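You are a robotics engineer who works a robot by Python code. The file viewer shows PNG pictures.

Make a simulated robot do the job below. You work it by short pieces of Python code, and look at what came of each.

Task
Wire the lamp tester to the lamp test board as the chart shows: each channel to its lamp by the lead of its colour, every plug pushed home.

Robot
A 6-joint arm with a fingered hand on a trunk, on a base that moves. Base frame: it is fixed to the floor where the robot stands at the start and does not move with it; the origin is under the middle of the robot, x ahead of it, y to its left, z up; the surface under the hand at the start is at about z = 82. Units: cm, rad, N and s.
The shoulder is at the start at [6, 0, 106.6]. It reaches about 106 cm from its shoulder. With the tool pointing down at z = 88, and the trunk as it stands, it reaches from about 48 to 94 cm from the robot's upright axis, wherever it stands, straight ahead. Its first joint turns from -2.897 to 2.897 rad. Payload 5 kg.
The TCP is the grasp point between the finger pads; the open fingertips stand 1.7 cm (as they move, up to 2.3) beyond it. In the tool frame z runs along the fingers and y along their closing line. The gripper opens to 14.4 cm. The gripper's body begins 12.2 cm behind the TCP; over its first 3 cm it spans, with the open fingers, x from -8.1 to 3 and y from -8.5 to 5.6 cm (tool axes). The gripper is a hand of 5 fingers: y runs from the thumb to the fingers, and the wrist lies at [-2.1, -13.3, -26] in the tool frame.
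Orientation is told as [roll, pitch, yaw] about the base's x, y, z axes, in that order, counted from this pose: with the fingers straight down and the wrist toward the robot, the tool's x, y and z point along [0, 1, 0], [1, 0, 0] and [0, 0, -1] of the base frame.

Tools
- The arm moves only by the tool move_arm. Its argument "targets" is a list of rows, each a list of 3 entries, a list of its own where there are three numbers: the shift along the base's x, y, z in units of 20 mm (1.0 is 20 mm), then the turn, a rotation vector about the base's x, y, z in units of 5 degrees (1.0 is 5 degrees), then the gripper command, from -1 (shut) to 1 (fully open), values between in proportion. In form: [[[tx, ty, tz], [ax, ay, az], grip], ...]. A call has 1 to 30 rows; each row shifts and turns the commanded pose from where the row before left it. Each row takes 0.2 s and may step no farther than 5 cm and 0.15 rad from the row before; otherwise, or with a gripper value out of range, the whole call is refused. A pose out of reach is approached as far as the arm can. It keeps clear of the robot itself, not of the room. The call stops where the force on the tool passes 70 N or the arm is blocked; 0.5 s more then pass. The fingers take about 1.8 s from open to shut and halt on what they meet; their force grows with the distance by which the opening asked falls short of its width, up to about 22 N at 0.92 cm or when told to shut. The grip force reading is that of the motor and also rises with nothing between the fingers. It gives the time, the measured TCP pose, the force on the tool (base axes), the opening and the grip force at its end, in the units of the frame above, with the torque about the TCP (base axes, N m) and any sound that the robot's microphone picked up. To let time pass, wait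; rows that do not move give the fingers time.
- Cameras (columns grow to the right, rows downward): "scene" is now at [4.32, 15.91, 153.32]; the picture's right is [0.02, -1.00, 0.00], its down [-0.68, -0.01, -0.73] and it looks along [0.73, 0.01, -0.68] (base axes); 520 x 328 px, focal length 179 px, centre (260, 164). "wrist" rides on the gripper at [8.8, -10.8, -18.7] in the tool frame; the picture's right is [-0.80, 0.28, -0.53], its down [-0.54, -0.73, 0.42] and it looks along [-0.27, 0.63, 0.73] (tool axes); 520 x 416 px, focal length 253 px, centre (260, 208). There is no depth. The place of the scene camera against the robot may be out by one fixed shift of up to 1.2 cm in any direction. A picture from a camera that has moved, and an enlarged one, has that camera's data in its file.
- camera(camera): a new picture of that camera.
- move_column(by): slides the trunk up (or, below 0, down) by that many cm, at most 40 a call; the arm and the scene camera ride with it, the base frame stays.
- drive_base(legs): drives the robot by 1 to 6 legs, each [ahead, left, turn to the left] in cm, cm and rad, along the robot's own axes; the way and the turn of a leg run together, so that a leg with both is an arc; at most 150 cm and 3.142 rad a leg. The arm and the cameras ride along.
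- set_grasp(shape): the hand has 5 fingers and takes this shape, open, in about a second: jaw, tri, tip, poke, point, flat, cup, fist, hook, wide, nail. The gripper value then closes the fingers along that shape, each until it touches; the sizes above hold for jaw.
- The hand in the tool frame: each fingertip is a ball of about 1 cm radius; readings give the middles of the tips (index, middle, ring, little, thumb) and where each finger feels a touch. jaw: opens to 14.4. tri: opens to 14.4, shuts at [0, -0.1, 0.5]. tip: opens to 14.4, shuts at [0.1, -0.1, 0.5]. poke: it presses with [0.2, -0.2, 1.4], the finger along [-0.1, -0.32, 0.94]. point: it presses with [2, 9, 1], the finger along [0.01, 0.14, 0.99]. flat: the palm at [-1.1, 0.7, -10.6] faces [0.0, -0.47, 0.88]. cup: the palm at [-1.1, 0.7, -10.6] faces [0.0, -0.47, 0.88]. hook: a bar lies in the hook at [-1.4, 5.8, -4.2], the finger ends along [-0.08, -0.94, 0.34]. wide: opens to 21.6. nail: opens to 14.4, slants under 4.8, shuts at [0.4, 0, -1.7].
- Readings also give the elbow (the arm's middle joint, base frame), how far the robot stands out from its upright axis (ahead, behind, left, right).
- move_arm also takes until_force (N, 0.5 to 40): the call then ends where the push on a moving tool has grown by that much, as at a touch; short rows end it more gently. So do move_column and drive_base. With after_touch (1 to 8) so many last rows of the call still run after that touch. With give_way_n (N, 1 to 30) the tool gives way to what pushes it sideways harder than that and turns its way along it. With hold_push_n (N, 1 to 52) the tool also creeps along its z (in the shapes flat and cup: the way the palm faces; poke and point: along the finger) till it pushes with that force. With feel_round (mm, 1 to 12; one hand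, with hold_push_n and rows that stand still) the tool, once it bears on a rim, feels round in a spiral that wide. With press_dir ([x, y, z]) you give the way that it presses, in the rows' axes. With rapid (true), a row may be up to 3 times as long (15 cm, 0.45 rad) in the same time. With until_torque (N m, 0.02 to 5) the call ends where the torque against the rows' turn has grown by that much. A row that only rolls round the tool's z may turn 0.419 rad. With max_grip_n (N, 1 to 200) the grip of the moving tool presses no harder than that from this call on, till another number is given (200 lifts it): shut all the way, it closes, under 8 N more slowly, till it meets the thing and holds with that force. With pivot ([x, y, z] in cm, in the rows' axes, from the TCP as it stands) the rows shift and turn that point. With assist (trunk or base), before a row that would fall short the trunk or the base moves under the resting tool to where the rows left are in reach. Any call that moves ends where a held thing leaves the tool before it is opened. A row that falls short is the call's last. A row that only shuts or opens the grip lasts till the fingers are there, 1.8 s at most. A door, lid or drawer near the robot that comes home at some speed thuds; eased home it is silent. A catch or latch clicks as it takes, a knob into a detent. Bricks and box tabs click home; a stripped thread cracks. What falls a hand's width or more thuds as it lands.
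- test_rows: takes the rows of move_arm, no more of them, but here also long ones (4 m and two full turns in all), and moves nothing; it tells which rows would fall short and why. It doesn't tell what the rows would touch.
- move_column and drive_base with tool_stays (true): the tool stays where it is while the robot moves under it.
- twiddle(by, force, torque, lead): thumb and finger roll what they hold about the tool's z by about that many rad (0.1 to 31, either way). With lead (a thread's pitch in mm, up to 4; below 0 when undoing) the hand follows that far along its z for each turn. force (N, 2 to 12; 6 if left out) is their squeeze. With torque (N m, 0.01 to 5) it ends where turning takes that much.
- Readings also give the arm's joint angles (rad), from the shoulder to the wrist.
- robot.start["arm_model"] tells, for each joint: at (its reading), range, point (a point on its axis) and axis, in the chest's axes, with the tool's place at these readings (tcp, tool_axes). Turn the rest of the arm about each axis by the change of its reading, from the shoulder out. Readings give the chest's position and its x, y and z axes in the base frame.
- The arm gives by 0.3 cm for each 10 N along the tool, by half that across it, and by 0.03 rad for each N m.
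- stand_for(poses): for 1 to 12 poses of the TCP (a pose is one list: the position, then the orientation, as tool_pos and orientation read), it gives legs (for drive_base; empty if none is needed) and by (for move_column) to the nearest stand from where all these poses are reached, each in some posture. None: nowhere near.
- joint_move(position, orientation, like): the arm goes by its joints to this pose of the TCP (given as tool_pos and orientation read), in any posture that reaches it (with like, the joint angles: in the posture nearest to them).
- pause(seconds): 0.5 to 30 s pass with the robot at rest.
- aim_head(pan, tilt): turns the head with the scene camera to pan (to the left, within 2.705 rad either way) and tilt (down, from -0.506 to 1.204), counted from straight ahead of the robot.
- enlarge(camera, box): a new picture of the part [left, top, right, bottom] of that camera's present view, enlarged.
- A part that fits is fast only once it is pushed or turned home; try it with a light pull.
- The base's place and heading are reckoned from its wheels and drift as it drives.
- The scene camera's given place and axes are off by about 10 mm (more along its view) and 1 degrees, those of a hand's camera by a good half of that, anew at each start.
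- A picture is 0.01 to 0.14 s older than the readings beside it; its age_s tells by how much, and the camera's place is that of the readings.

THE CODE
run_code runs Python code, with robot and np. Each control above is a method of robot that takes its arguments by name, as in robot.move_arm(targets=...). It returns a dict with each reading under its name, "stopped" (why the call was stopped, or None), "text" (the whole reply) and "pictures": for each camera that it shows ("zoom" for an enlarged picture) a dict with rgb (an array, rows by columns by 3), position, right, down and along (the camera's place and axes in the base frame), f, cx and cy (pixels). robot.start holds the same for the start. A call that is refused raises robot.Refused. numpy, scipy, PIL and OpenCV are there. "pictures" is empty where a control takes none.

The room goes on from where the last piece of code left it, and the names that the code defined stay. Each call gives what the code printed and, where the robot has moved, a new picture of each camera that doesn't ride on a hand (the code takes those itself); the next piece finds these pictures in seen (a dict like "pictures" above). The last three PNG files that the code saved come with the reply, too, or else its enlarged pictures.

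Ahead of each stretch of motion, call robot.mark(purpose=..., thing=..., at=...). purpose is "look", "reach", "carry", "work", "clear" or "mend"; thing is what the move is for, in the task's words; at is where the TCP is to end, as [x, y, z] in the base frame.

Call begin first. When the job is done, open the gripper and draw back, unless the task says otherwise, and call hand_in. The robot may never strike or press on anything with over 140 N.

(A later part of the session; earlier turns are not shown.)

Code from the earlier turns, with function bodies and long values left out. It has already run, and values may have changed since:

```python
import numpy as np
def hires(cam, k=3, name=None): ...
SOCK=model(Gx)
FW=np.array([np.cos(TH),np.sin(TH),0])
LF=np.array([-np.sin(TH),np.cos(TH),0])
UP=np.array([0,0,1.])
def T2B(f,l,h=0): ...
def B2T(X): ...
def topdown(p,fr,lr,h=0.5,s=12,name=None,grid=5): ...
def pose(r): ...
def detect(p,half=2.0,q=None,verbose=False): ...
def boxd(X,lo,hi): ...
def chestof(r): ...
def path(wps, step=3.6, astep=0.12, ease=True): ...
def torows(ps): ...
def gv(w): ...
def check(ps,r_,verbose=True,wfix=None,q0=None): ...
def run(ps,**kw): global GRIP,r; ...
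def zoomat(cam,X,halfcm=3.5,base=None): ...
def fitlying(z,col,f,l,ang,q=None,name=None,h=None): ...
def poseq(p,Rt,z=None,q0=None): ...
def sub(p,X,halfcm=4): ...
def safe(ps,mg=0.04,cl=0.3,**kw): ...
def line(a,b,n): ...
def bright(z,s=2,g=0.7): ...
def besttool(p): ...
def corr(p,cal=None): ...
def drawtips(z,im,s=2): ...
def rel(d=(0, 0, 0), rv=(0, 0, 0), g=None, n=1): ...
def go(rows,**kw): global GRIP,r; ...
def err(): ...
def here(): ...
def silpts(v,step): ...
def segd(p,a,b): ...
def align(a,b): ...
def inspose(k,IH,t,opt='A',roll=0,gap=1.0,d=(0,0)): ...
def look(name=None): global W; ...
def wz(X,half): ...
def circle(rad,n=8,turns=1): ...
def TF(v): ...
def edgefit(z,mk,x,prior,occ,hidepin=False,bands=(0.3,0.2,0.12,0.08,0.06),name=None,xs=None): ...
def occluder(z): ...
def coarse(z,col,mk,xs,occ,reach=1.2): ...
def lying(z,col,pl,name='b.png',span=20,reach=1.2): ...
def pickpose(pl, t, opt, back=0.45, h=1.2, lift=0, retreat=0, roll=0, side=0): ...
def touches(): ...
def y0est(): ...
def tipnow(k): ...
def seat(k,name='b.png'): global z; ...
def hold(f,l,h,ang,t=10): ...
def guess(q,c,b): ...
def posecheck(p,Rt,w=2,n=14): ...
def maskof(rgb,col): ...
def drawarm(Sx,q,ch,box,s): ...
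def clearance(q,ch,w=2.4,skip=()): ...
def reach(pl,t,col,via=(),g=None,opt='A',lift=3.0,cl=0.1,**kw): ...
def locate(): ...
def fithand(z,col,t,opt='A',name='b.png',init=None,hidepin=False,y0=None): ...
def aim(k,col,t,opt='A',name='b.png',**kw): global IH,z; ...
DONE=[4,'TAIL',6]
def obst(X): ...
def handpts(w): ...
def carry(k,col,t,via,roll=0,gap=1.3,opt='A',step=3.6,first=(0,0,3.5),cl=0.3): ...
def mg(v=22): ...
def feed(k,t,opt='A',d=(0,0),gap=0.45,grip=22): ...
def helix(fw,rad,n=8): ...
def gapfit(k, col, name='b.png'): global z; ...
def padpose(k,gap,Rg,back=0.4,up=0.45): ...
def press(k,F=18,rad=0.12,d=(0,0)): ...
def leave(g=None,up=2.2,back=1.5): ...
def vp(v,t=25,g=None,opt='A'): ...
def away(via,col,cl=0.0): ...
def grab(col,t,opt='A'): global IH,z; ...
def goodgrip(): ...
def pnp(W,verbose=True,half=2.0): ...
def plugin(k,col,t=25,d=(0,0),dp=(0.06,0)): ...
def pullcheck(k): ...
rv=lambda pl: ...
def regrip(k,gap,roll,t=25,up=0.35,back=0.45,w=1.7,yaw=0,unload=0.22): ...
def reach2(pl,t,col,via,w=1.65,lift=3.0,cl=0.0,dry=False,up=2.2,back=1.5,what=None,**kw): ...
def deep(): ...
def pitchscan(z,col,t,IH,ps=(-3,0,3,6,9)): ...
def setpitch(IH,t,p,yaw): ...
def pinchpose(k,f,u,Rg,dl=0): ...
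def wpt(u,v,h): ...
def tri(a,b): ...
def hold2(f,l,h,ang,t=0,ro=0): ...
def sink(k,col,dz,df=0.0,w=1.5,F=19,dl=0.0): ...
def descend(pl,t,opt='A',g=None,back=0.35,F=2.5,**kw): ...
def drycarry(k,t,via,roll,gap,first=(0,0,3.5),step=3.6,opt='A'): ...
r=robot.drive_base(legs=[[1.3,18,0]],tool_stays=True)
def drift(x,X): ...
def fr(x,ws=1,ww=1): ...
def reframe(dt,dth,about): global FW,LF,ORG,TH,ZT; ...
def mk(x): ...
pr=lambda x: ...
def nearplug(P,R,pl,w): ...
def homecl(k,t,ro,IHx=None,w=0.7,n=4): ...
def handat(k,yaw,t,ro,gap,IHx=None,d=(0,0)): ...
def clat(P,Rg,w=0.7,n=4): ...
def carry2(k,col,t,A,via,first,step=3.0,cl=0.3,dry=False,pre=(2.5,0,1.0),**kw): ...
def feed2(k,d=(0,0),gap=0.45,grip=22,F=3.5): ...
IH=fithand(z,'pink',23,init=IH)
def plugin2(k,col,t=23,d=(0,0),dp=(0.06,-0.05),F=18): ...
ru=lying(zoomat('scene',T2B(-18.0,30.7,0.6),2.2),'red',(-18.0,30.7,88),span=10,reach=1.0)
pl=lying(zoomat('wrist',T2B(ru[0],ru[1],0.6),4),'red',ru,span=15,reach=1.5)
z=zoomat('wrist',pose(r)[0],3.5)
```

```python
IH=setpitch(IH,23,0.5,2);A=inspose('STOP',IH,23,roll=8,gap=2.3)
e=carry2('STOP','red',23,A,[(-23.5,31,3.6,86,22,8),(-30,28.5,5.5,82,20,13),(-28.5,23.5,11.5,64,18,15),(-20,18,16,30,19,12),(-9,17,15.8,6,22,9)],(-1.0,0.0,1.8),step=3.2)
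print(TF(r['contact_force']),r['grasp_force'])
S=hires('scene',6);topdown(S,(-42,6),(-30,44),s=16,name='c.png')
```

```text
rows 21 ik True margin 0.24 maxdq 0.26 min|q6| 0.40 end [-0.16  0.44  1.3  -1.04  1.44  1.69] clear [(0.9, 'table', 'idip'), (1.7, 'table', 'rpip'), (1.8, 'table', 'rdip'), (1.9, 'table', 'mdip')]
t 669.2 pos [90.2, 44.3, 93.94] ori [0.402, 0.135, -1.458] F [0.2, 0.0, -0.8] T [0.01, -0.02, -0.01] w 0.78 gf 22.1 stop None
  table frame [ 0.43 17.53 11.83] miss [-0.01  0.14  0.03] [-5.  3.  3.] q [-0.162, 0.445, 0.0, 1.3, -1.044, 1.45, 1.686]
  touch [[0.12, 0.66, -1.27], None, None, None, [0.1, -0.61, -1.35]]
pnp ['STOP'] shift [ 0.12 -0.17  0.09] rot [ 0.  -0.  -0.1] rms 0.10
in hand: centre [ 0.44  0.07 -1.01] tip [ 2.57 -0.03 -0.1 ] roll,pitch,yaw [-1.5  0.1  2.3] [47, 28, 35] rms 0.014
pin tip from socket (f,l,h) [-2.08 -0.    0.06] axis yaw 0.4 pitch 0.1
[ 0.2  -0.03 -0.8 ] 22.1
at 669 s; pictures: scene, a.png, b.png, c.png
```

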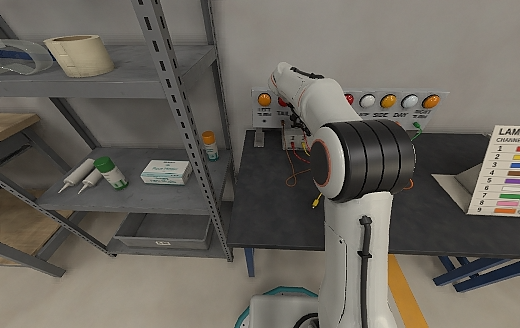

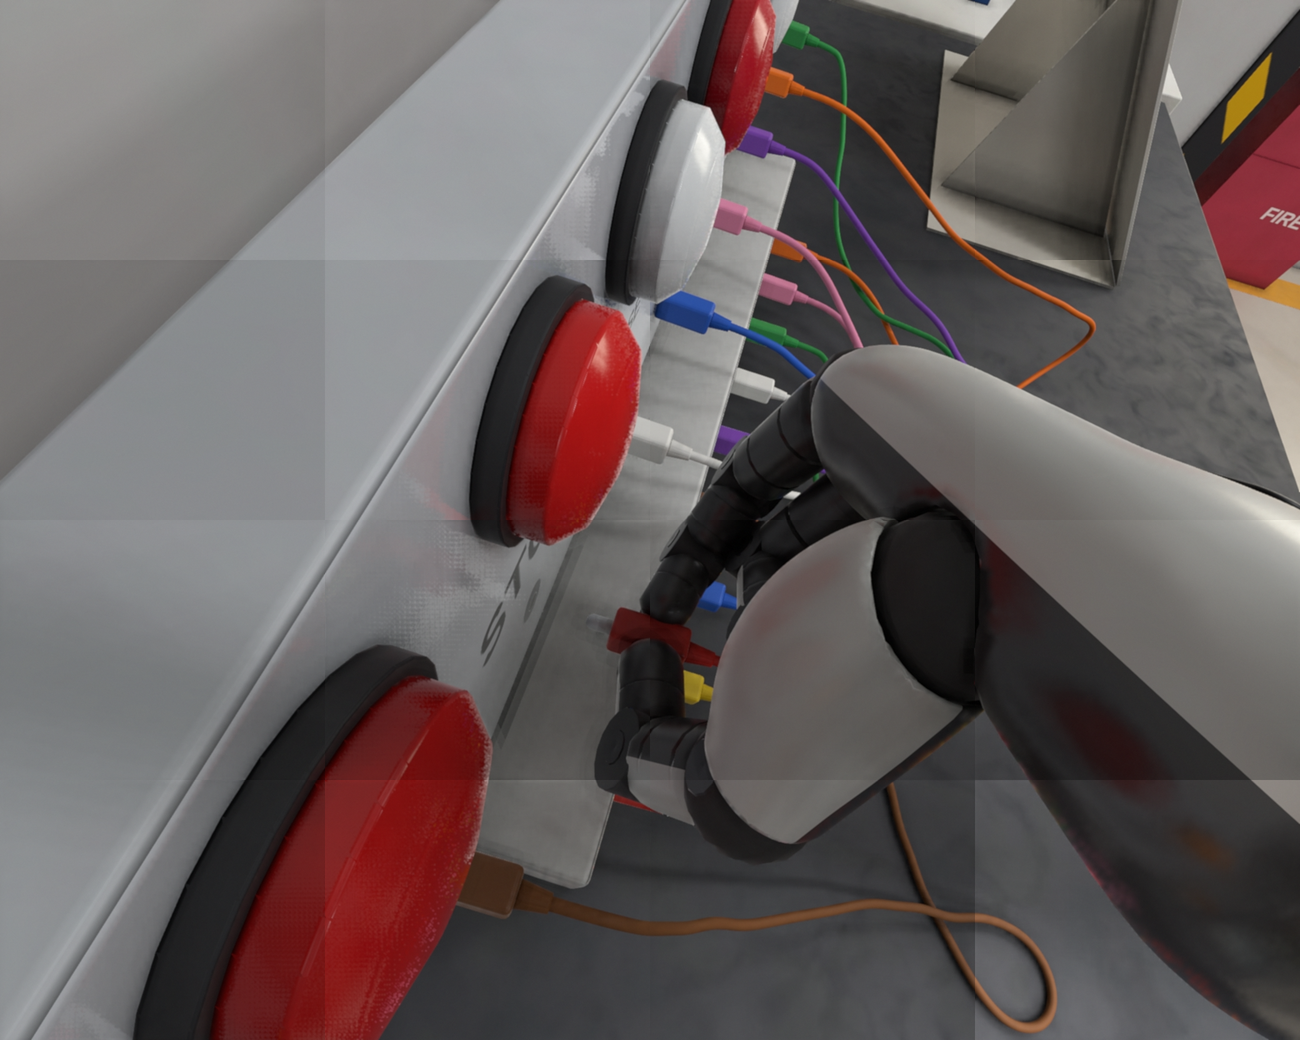

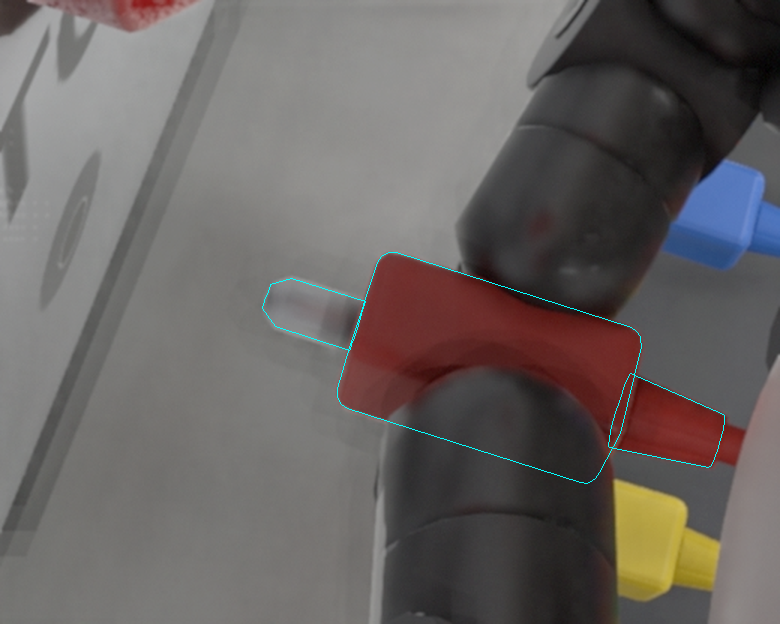

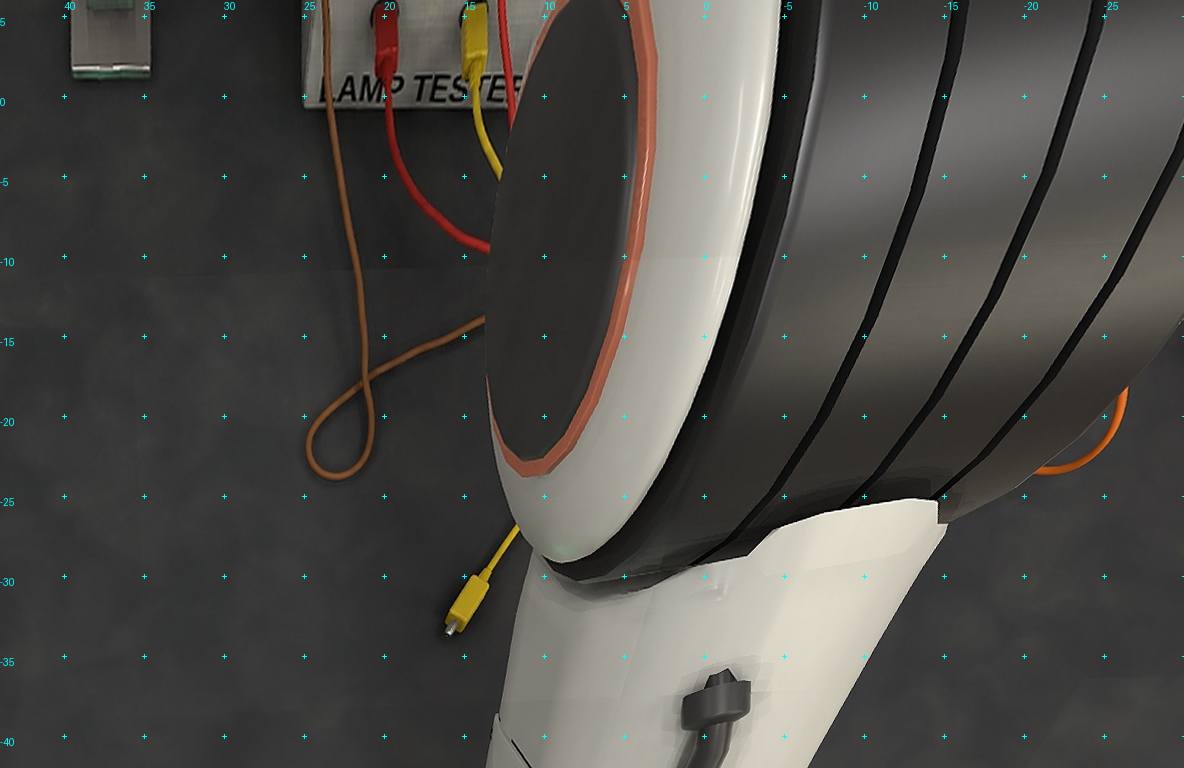

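```python
s=plugin2('STOP','red',d=(-0.02,0),dp=(0.12,-0.08),F=19);print(s,DONE,touches())
```

```text
t 672.1 pos [92.63, 44.55, 93.97] ori [0.402, 0.135, -1.458] F [1.7, 1.1, -0.3] T [0.01, 0.02, 0.05] w 0.79 gf 21.1 stop stopped in row 12: the force on the tool changed by as much as was asked; the commanded pose now lies on the row's line, as far along as the tool got
  pinch [ 2.57 17.25 13.56] tips [0.37, 1.45, -1.68] [0.33, -1.39, -1.86] touch [[0.08, 0.56, -1.2], None, None, None, [0.06, -0.74, -1.33]] []
  tip at [ 0.29  0.01 -0.01] F [ 1.84  0.84 -0.3 ]
t 674.9 pos [93.38, 44.79, 93.9] ori [0.401, 0.137, -1.467] F [-15.2, -4.2, 1.4] T [0.05, -0.16, -0.08] w 0.9 gf 21.4 stop None
  pinch [ 3.35 17.38 13.49] tips [0.45, 1.39, -1.68] [0.17, -1.55, -1.96] touch [[0.13, 0.58, -1.23], None, None, None, [0.05, -0.66, -1.34]] ['mean force: [-15.61, -4.24, 2.13]', 'heard: snap']
  tip at [ 1.07  0.11 -0.08] F [-15.65  -1.95   1.4 ] SNAP
t 676.1 pos [93.19, 44.9, 93.84] ori [0.398, 0.132, -1.462] F [5.6, 0.5, 1.3] T [-0.03, 0.04, 0.08] w 0.84 gf 21.3 stop None
  pinch [ 3.18 17.52 13.43] tips [0.44, 1.3, -1.7] [0.44, -1.59, -1.81] touch [[0.34, 0.62, -1.38], None, None, None, [0.25, -0.72, -1.51]] ['mean force: [-1.22, -0.94, 1.38]']
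  pull [ 5.61 -0.32  1.3 ] moved [-0.17  0.14 -0.06]
pnp: no sockets
  gap 0.17 roll,pitch,yaw [ 1.2 -0.1 -1.5] [23, 6, 0] rms 0.020
True [4, 'TAIL', 6, 7, 'RIGHT', 8, 3, 'REVERSE', 2, 5, 9, 'SIDE', 'FOG', 'DAY', 1, 'PLATE', 'STOP'] [(0, array([ 3.22, 16.9 , 13.04])), (4, array([ 3.14, 18.22, 13.3 ]))]
at 676 s; pictures: scene, b.png
```

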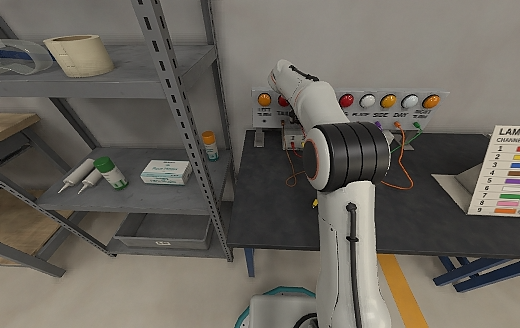

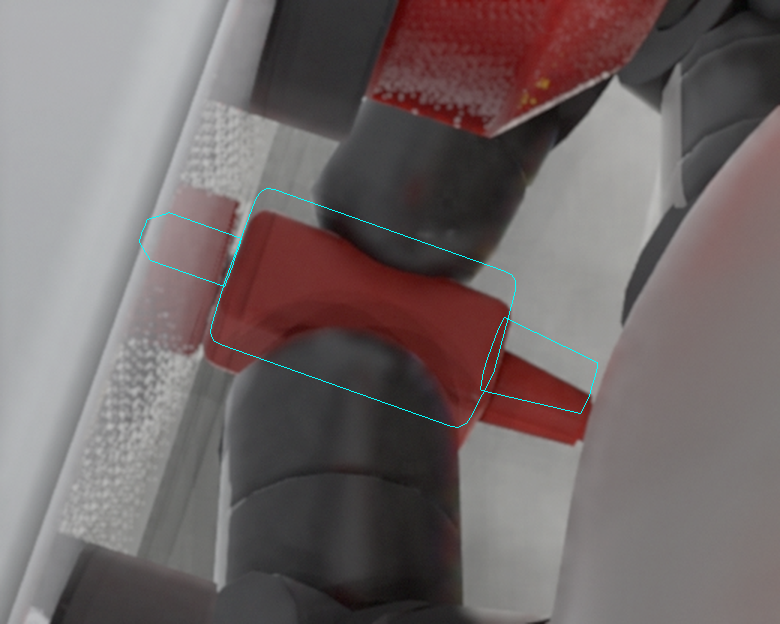

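```python
ye=lying(zoomat('scene',T2B(-32,14.9,0.6),2.2),'yellow',(-32,14.9,155),span=15,reach=1.0)
for via in ([(-9,17,17,12,20,10),(-18,16,16,50,12,16),(-25,15,13,100,12,14),(-29.5,14.5,8,140,19,6)],[(-9,17,17,12,20,10),(-18,16,16,50,18,12),(-25,15,13,100,20,8),(-29.5,14.5,8,140,22,3)]):
    reach2(ye,23,'yellow',via,w=1.7,dry=True,roll=2,up=2.4)
P,R=pickpose(ye,23,'A',roll=2);H=handpts(1.9)
print({k:B2T(P+R@np.array(v[:3])).round(1).tolist() for k,v in H.items() if k in('idip','ipip','imcp','mpip','rpip','lpip','pe','pe2','pb','cam','fl2')})
posecheck(P,R)
```

```text
yellow lies at [-31.61  14.83] angle 147.8 [109, 15, 21] rms 0.011
rows 26 ik True margin 0.63 maxdq 0.20 min|q6| 1.18 end [ 0.45  0.17  1.94  0.17  1.66 -2.06] clear [(0.1, 'plug', 'itip'), (0.6, 'plug', 'ttip'), (0.9, 'board', 'itip'), (0.9, 'board', 'ttip')]
rows 26 ik True margin 0.61 maxdq 0.24 min|q6| 1.02 end [ 0.45  0.17  1.94  0.17  1.66 -2.06] clear [(0.1, 'plug', 'itip'), (0.6, 'plug', 'ttip'), (0.9, 'board', 'itip'), (0.9, 'board', 'ttip')]
{'idip': [-28.5, 17.9, 2.1], 'ipip': [-26.6, 19.3, 4.6], 'imcp': [-25.9, 17.5, 8.3], 'mpip': [-27.3, 15.2, 3.4], 'rpip': [-25.2, 13.9, 2.9], 'lpip': [-23.3, 12.1, 3.3], 'pe': [-21.7, 11.2, 7.0], 'pe2': [-23.6, 6.6, 10.1], 'pb': [-24.5, 12.0, 11.6], 'cam': [-37.3, 6.5, 21.1], 'fl2': [-27.5, 1.2, 19.3]}
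    [ 0.45  0.21  1.97  0.2   1.59 -2.07] margin 0.60 [(3.5, 'table', 'ipip'), (4.1, 'table', 'tmcp'), (5.2, 'table', 'pe')]
    [ 0.45  0.21  1.97 -1.99 -1.59  2.01] margin 0.59 [(3.5, 'table', 'ipip'), (4.1, 'table', 'tmcp'), (5.2, 'table', 'pe')]
at 676 s; pictures: b.png
```

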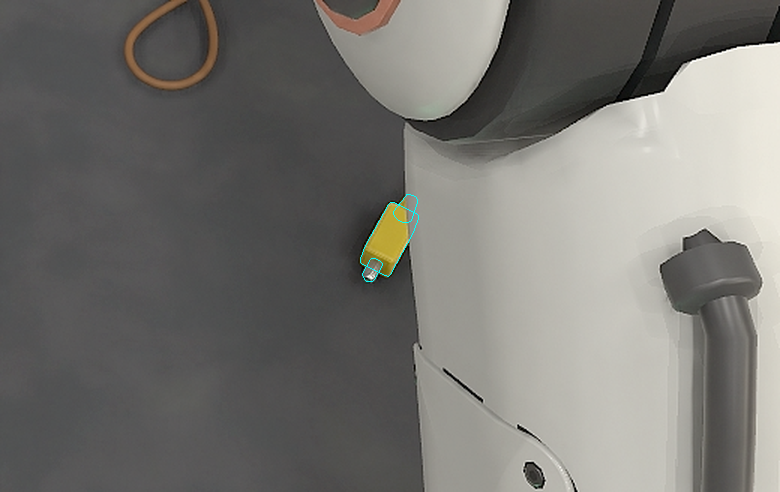

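```python
reach2(ye,23,'yellow',[(-9,17,17,12,20,10),(-18,16,16,50,18,12),(-25,15,13,100,20,8),(-29.5,14.5,8,138,22,3)],w=1.7,roll=2,up=2.4)
pl=lying(zoomat('wrist',T2B(ye[0],ye[1],0.6),4),'yellow',ye,span=15,reach=1.5)
S=hires('scene',6);topdown(S,(-42,6),(-30,44),s=16,name='c.png')
```

```text
rows 25 ik True margin 0.61 maxdq 0.24 min|q6| 1.02 end [ 0.45  0.17  1.94  0.17  1.66 -2.06] clear [(0.1, 'plug', 'itip'), (0.6, 'plug', 'ttip'), (0.9, 'board', 'itip'), (0.9, 'board', 'ttip')]
t 683.2 pos [58.99, 36.84, 84.5] ori [0.404, 0.045, 1.152] F [-0.7, 0.0, 0.5] T [-0.01, 0.0, 0.02] w 1.96 gf 0.0 stop None
  table frame [-31.54  14.68   2.39] miss [-0.05 -0.06 -0.1 ] [-8.  6. -3.] q [0.45, 0.169, 0.0, 1.939, 0.159, 1.662, -2.047]
pnp ['LEFT'] shift [ 0.15 -0.09  0.07] rot [ 0.4 -0.1 -1. ] rms 0.04
yellow lies at [-31.59  14.69] angle 147.2 [44, 13, 29] rms 0.022
at 683 s; pictures: scene, a.png, b.png, c.png
```

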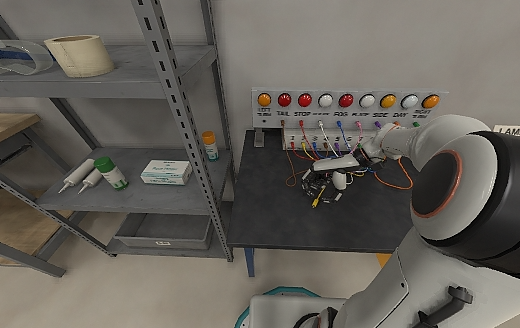

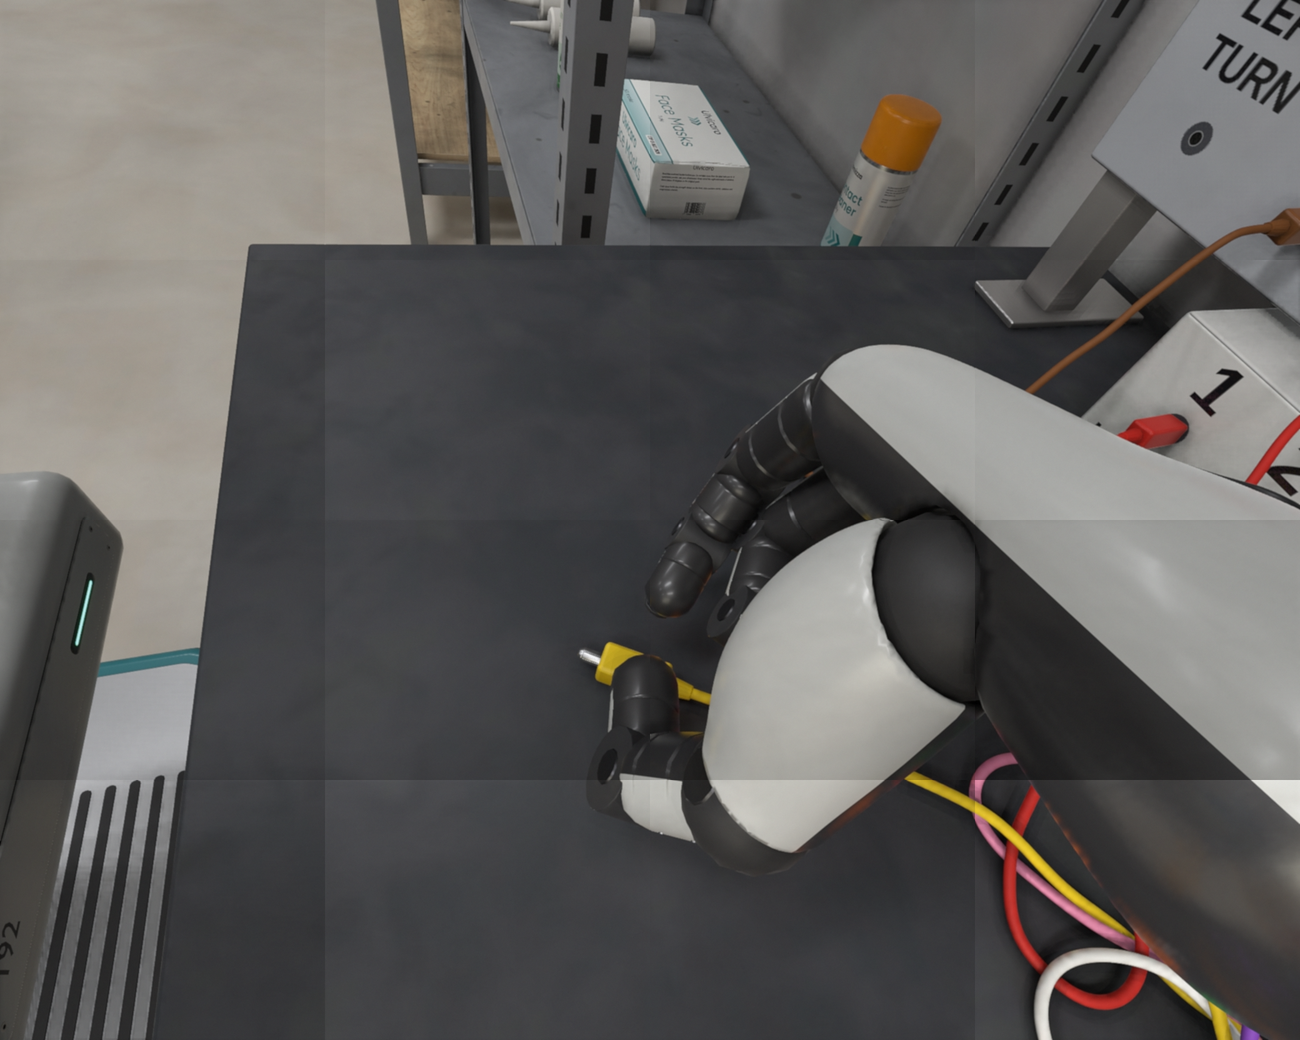

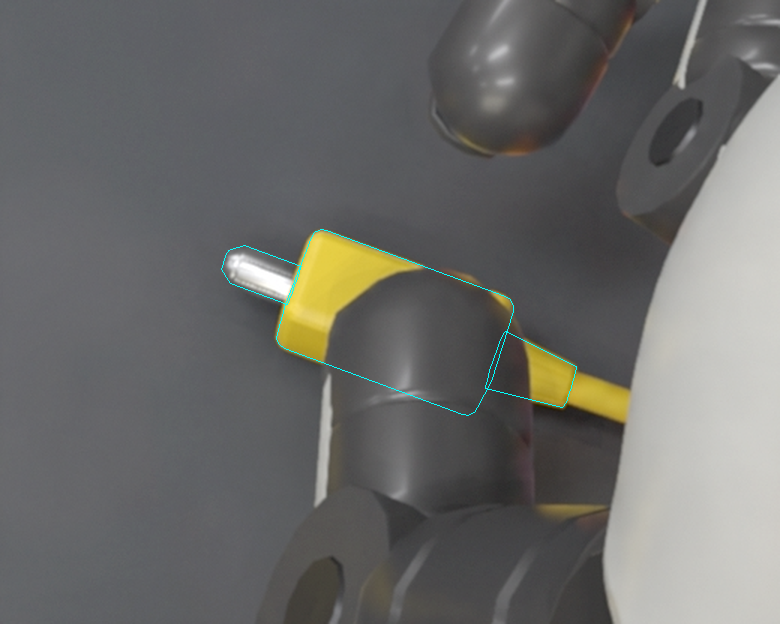

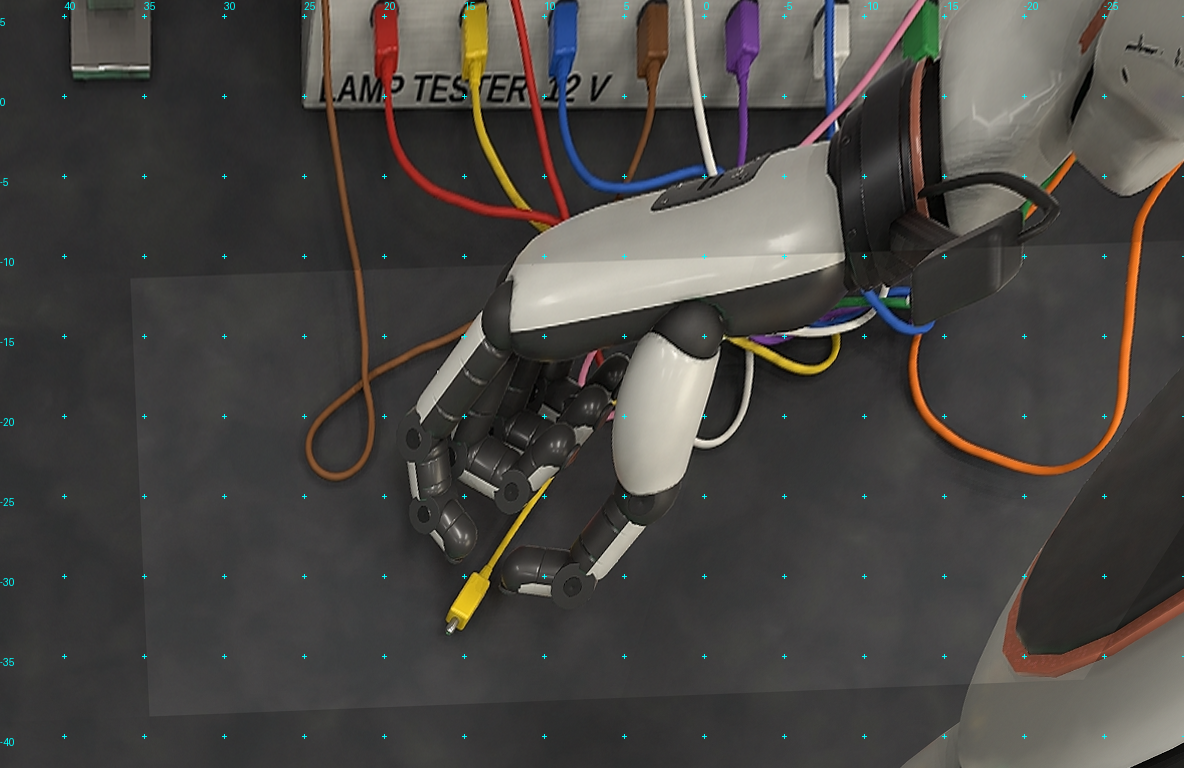

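```python
descend(pl,23,back=0.55,F=4,roll=1.5,g=gv(1.9));print(deep())
z=zoomat('wrist',pose(r)[0],3.5);bright(z,1.5).save('a.png')
if deep()<1.25:
    grab('yellow',23);print(r['gripper_width'],r['grasp_force'])
    A=handat('LEFT',0,23,8,2.3)
    for via in ([(-29,19,7,125,20,7),(-24,27,11,95,18,13),(-17,33,14,62,17,15),(-9,35,15,25,20,11)],):
        carry2('LEFT','yellow',23,A,via,(0,0.5,2.5),dry=True,step=3.2)
    print(clat(*handat('LEFT',0,23,8,-0.95),n=8))
```

```text
rows 10 ik True margin 0.59 maxdq 0.02 min|q6| 1.57 end [ 0.46  0.22  1.98  0.22  1.57 -2.08] clear [(0.5, 'table', 'idip'), (1.2, 'table', 'rpip'), (1.4, 'table', 'rdip'), (1.5, 'table', 'lpip')]
t 686.1 pos [59.01, 36.87, 81.57] ori [0.401, 0.022, 1.142] F [0.0, 0.2, 1.8] T [-0.02, -0.04, 0.03] w 2.0 gf 0.1 stop stopped in row 10: the force on the tool changed by as much as was asked; the commanded pose now lies on the row's line, as far along as the tool got
  table frame [-31.51  14.7   -0.54] miss [-0.17  0.13  0.62] [ 4. -2. -3.] q [0.466, 0.206, 0.0, 1.983, 0.222, 1.588, -2.086]
  pinch [-31.28  14.54   1.17] touches [(0, array([-30.28,  15.52,  -0.1 ]))] [0.38, 2.03, -1.56] [0.3, -2.24, -1.78]
1.1659938840694508
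t 687.8 pos [58.99, 36.88, 81.53] ori [0.403, 0.021, 1.141] F [0.2, -0.5, 0.7] T [-0.03, -0.03, 0.02] w 0.81 gf 9.6 stop None
  pinch [-31.29  14.55   1.13] tips [0.43, 1.47, -1.56] [0.37, -1.58, -1.93] touch [[0.4, 0.53, -1.59], None, None, None, [0.35, -0.67, -1.81]] ['mean force: [0.08, -0.05, 0.69]']
  touches [(0, array([-31.01,  15.05,   1.03])), (4, array([-31.55,  13.98,   1.24]))]
in hand: centre [ 0.52 -0.02 -1.02] tip [ 2.55 -0.03  0.1 ] roll,pitch,yaw [3.  5.9 0.1] [50, 28, 25] rms 0.027
0.81 9.6
rows 25 ik True margin 0.53 maxdq 0.24 min|q6| 1.01 end [-0.42  0.6   1.06 -1.15  1.7   1.72] clear [(1.1, 'table', 'idip'), (1.8, 'table', 'rpip'), (1.9, 'table', 'rdip'), (2.0, 'table', 'mdip')]
[(1.1, 'board', 'tip'), (1.3, 'board', 'idip'), (1.7, 'lamp', 'imcp'), (2.0, 'lamp', 'tb'), (2.1, 'board', 'ipip'), (2.3, 'plug', 'ipip'), (2.5, 'lamp', 'tb2'), (2.7, 'lamp', 'pb')]
at 688 s; pictures: scene, a.png, b.png
```

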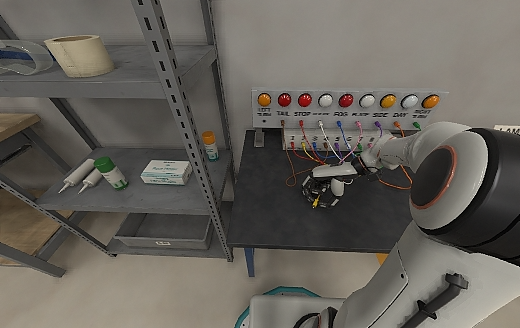

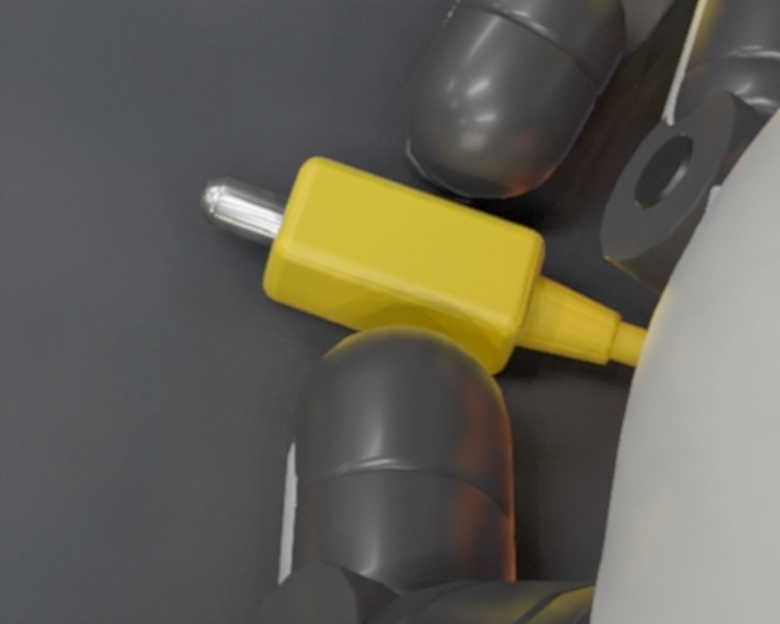

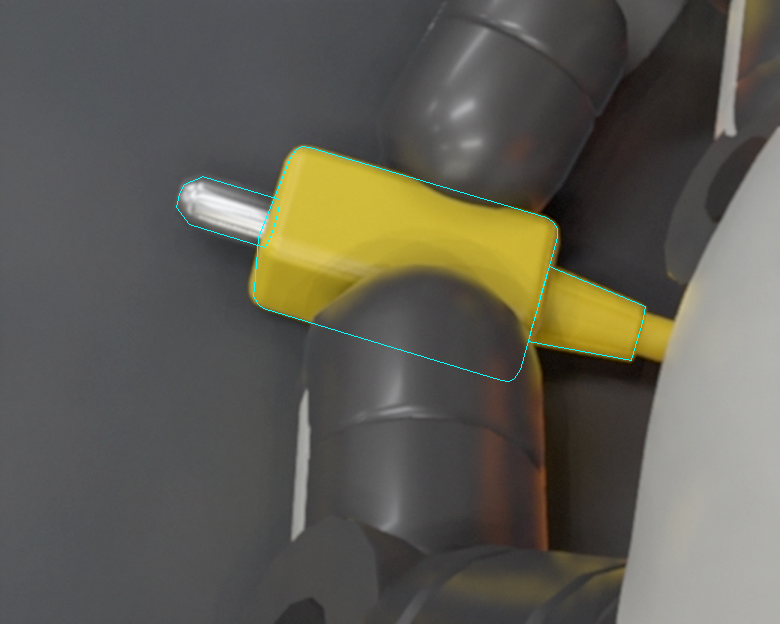

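```python
P,R=pose(r);A=handat('LEFT',0,23,8,2.3)
wp=[(P,R,-1),(P+LF*0.5+UP*2.5,R,-1)]+[vp(v,g=-1) for v in [(-29,19,7,126,20,7),(-24.5,26,10.5,100,19,12),(-19.5,31,12.5,78,18,14)]]
ps=path(wp,step=2.6);safe(ps,wfix=0.7)
robot.mark(purpose='carry',thing='plug of the yellow lead to the LEFT TURN lamp',at=(SOCK['LEFT']+FW*0.9-A[1]@IH['tip']).tolist())
run(ps,max_grip_n=mg(22));look('a.png');print(TF(r['contact_force']),r['grasp_force'])
z=zoomat('wrist',pose(r)[0],3);IH=fithand(z,'yellow',23,init=IH)
S=hires('scene',6);topdown(S,(-42,6),(-30,44),s=16,name='c.png')
```

```text
rows 13 ik True margin 0.54 maxdq 0.23 min|q6| 1.00 end [-0.11 -0.07  1.89 -0.13  1.    0.13] clear [(1.1, 'table', 'idip'), (1.8, 'table', 'rpip'), (1.9, 'table', 'rdip'), (2.0, 'table', 'mdip')]
t 690.9 pos [68.26, 54.79, 94.32] ori [0.315, 0.249, -0.06] F [0.5, -1.3, -2.1] T [0.03, 0.0, -0.01] w 0.69 gf 9.6 stop None
  table frame [-19.76  31.09  12.21] miss [-0.27  0.05 -0.29] [1. 5. 4.] q [-0.105, -0.075, 0.0, 1.894, -0.117, 0.995, 0.122]
pnp ['LEFT'] shift [ 0.16 -0.09  0.13] rot [ 0.2 -0.5 -0.5] rms 0.16
[ 0.31 -1.36 -2.1 ] 9.6
in hand: centre [ 0.51 -0.02 -1.04] tip [ 2.63 -0.12 -0.1 ] roll,pitch,yaw [1.4 0.9 2.5] [46, 29, 34] rms 0.021
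at 692 s; pictures: scene, a.png, b.png, c.png
```

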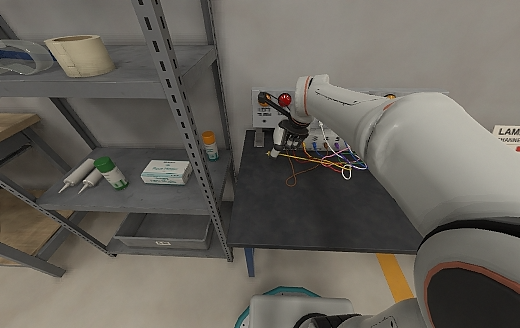

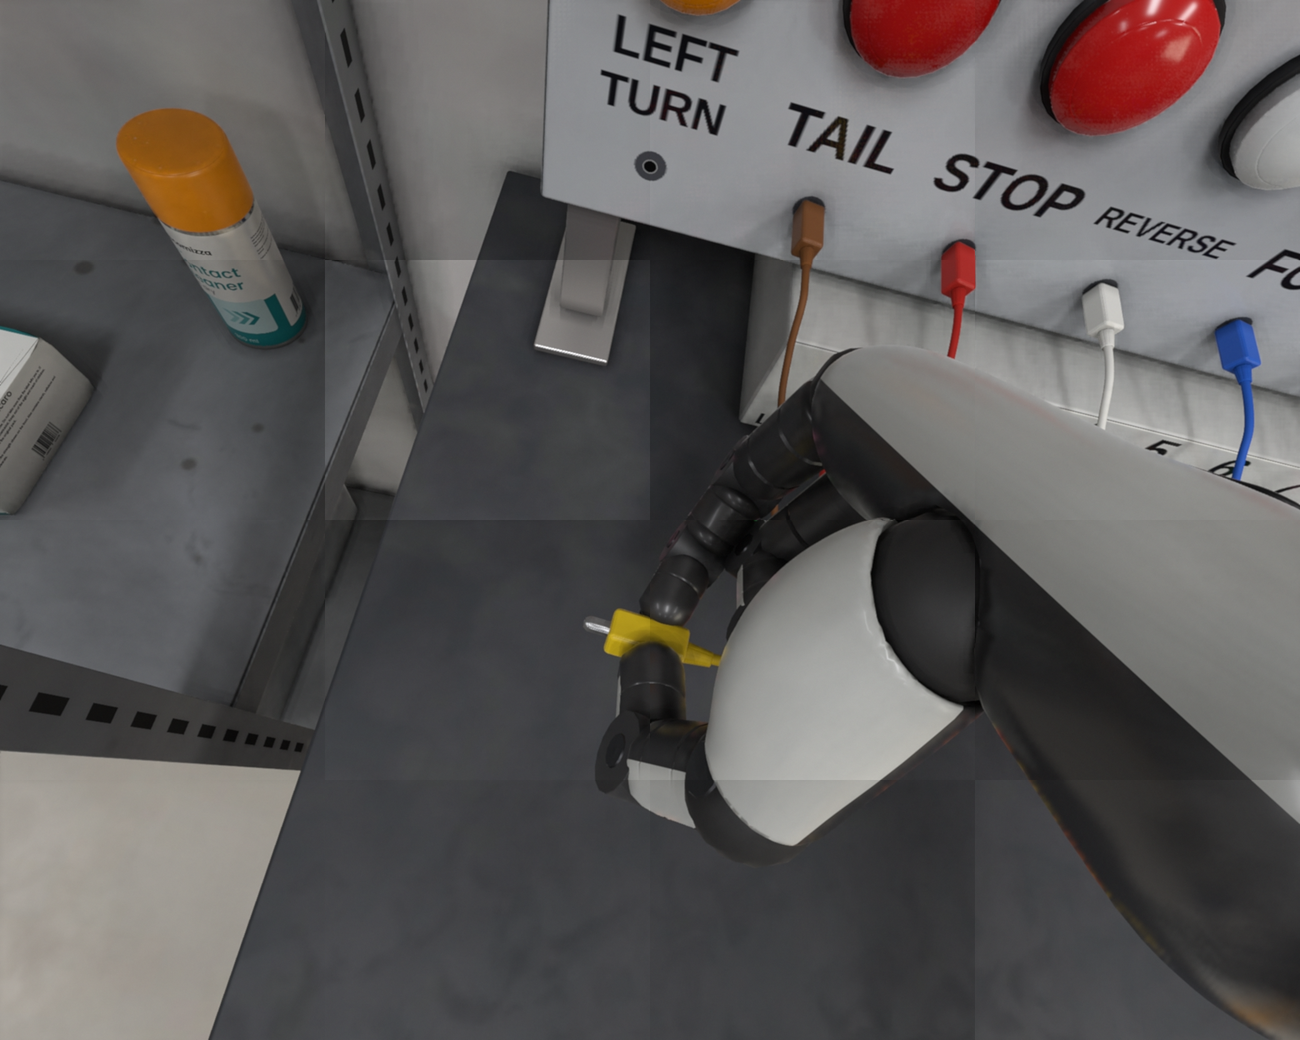

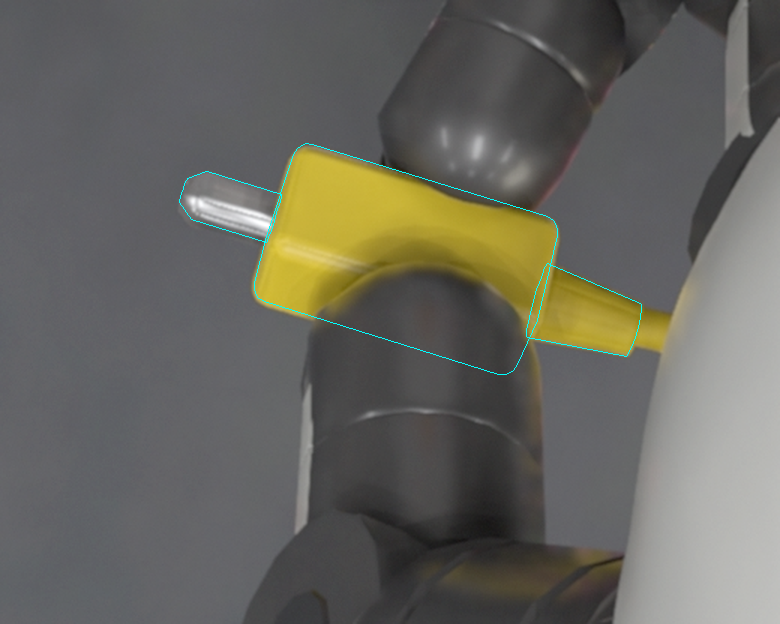

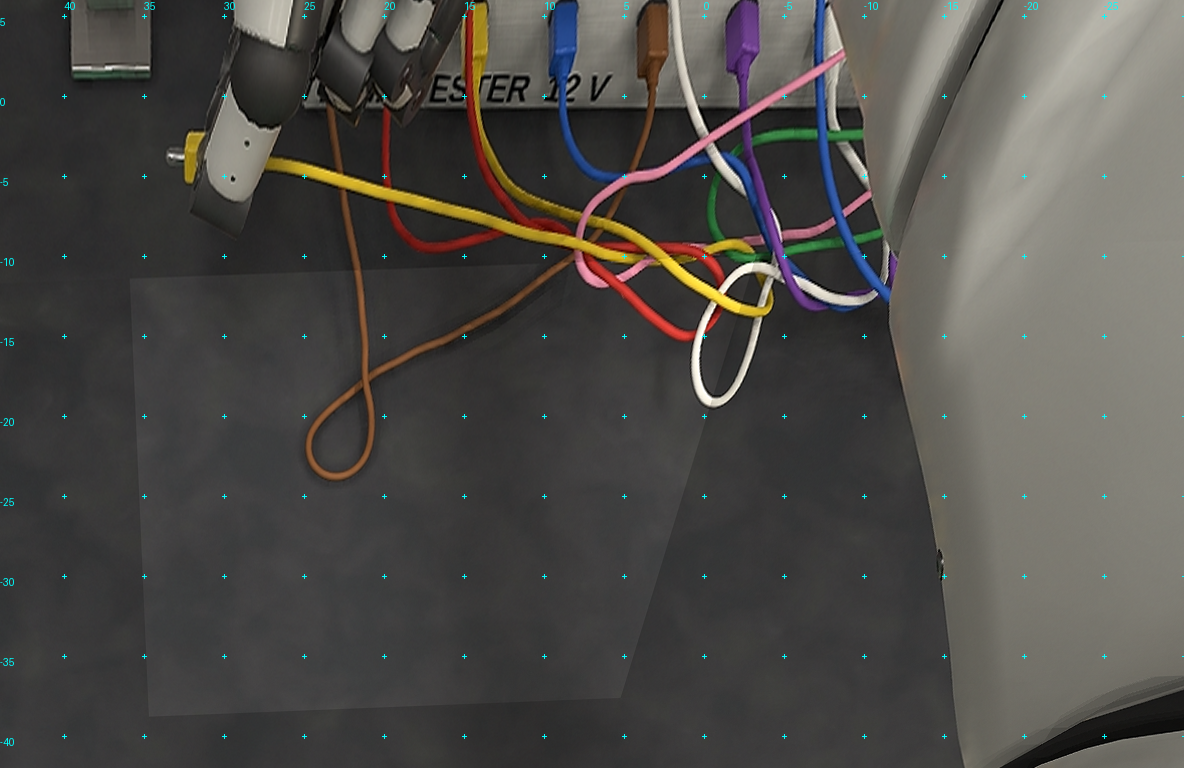

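```python
r=robot.pause(seconds=1.0);print([l for l in r['text'].split('\n') if 'force' in l])
z=zoomat('scene',T2B(-13,0,4),9);bright(z,2.2).save('a.png')
z2=zoomat('scene',T2B(-12,12,6),16);bright(z2,2.2).save('b.png')
```

```text
['contact_force: [-0.1, -2.3, -0.8]', 'mean force: [0.38, -1.54, -0.53]', 'grasp_force: 9.4']
at 693 s; pictures: scene, a.png, b.png
```

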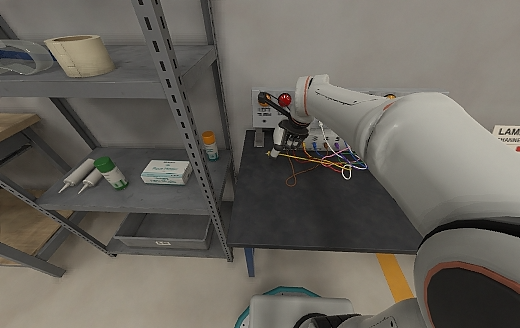

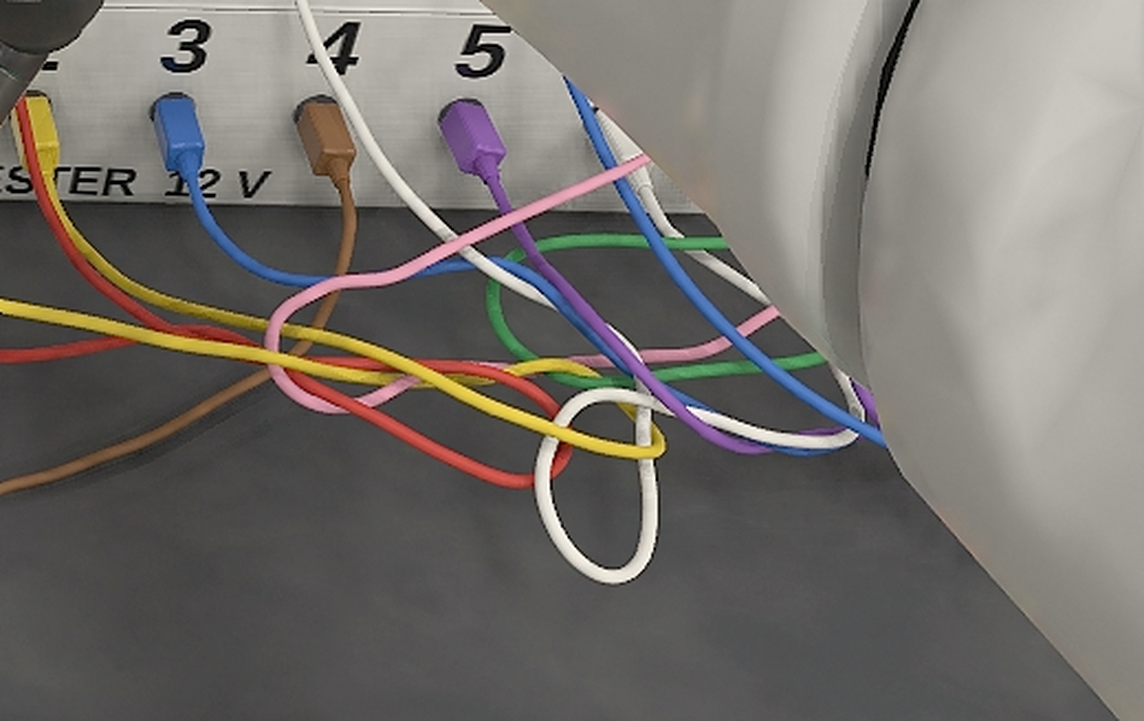

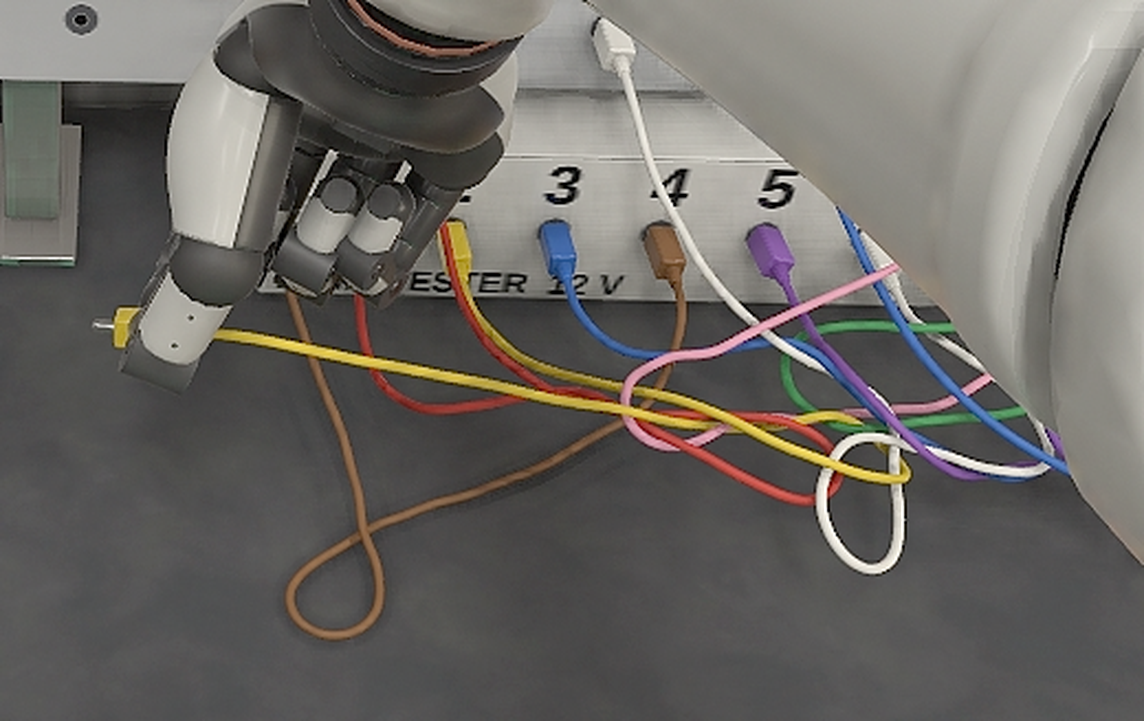

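```python
A=inspose('LEFT',IH,23,roll=8,gap=2.3);P,R=pose(r)
wp=[(P,R,-1)]+[vp(v,g=-1) for v in [(-14,34,13.8,56,18,14),(-7.5,35,14.0,24,21,11)]]+[(A[0]-FW*2.5+UP*0.8,A[1],-1),(*A,-1)]
ps=path(wp,step=2.4);safe(ps,wfix=0.7)
run(ps,until_force=4);look('a.png');print(TF(r['contact_force']),r['grasp_force'])
e=aim('LEFT','yellow',23)
S=hires('scene',6);topdown(S,(-32,12),(-30,44),s=16,name='c.png')
```

```text
rows 15 ik True margin 0.67 maxdq 0.20 min|q6| 0.99 end [-0.42  0.62  1.04 -1.17  1.74  1.75] clear [(3.2, 'plug', 'ipip'), (3.7, 'plug', 'idip'), (3.7, 'shelf', 'wrist'), (4.1, 'board', 'itip')]
t 701.5 pos [87.83, 61.02, 93.73] ori [0.403, 0.134, -1.469] F [0.2, -1.3, -0.5] T [0.01, -0.02, 0.08] w 0.81 gf 10.1 stop None
  table frame [ 0.51 34.41 11.62] miss [ 0.21 -0.1  -0.23] [-7.  6.  0.] q [-0.419, 0.621, 0.0, 1.035, -1.168, 1.742, 1.735]
pnp: no sockets
[ 0.01 -1.32 -0.5 ] 10.1
in hand: centre [ 0.51 -0.04 -0.93] tip [ 2.64 -0.32 -0.04] roll,pitch,yaw [ 1.3 -0.1  7. ] [47, 29, 35] rms 0.015
pin tip from socket (f,l,h) [-2.07  0.03 -0.15] axis yaw 4.4 pitch 1.3
at 703 s; pictures: scene, a.png, b.png, c.png
```

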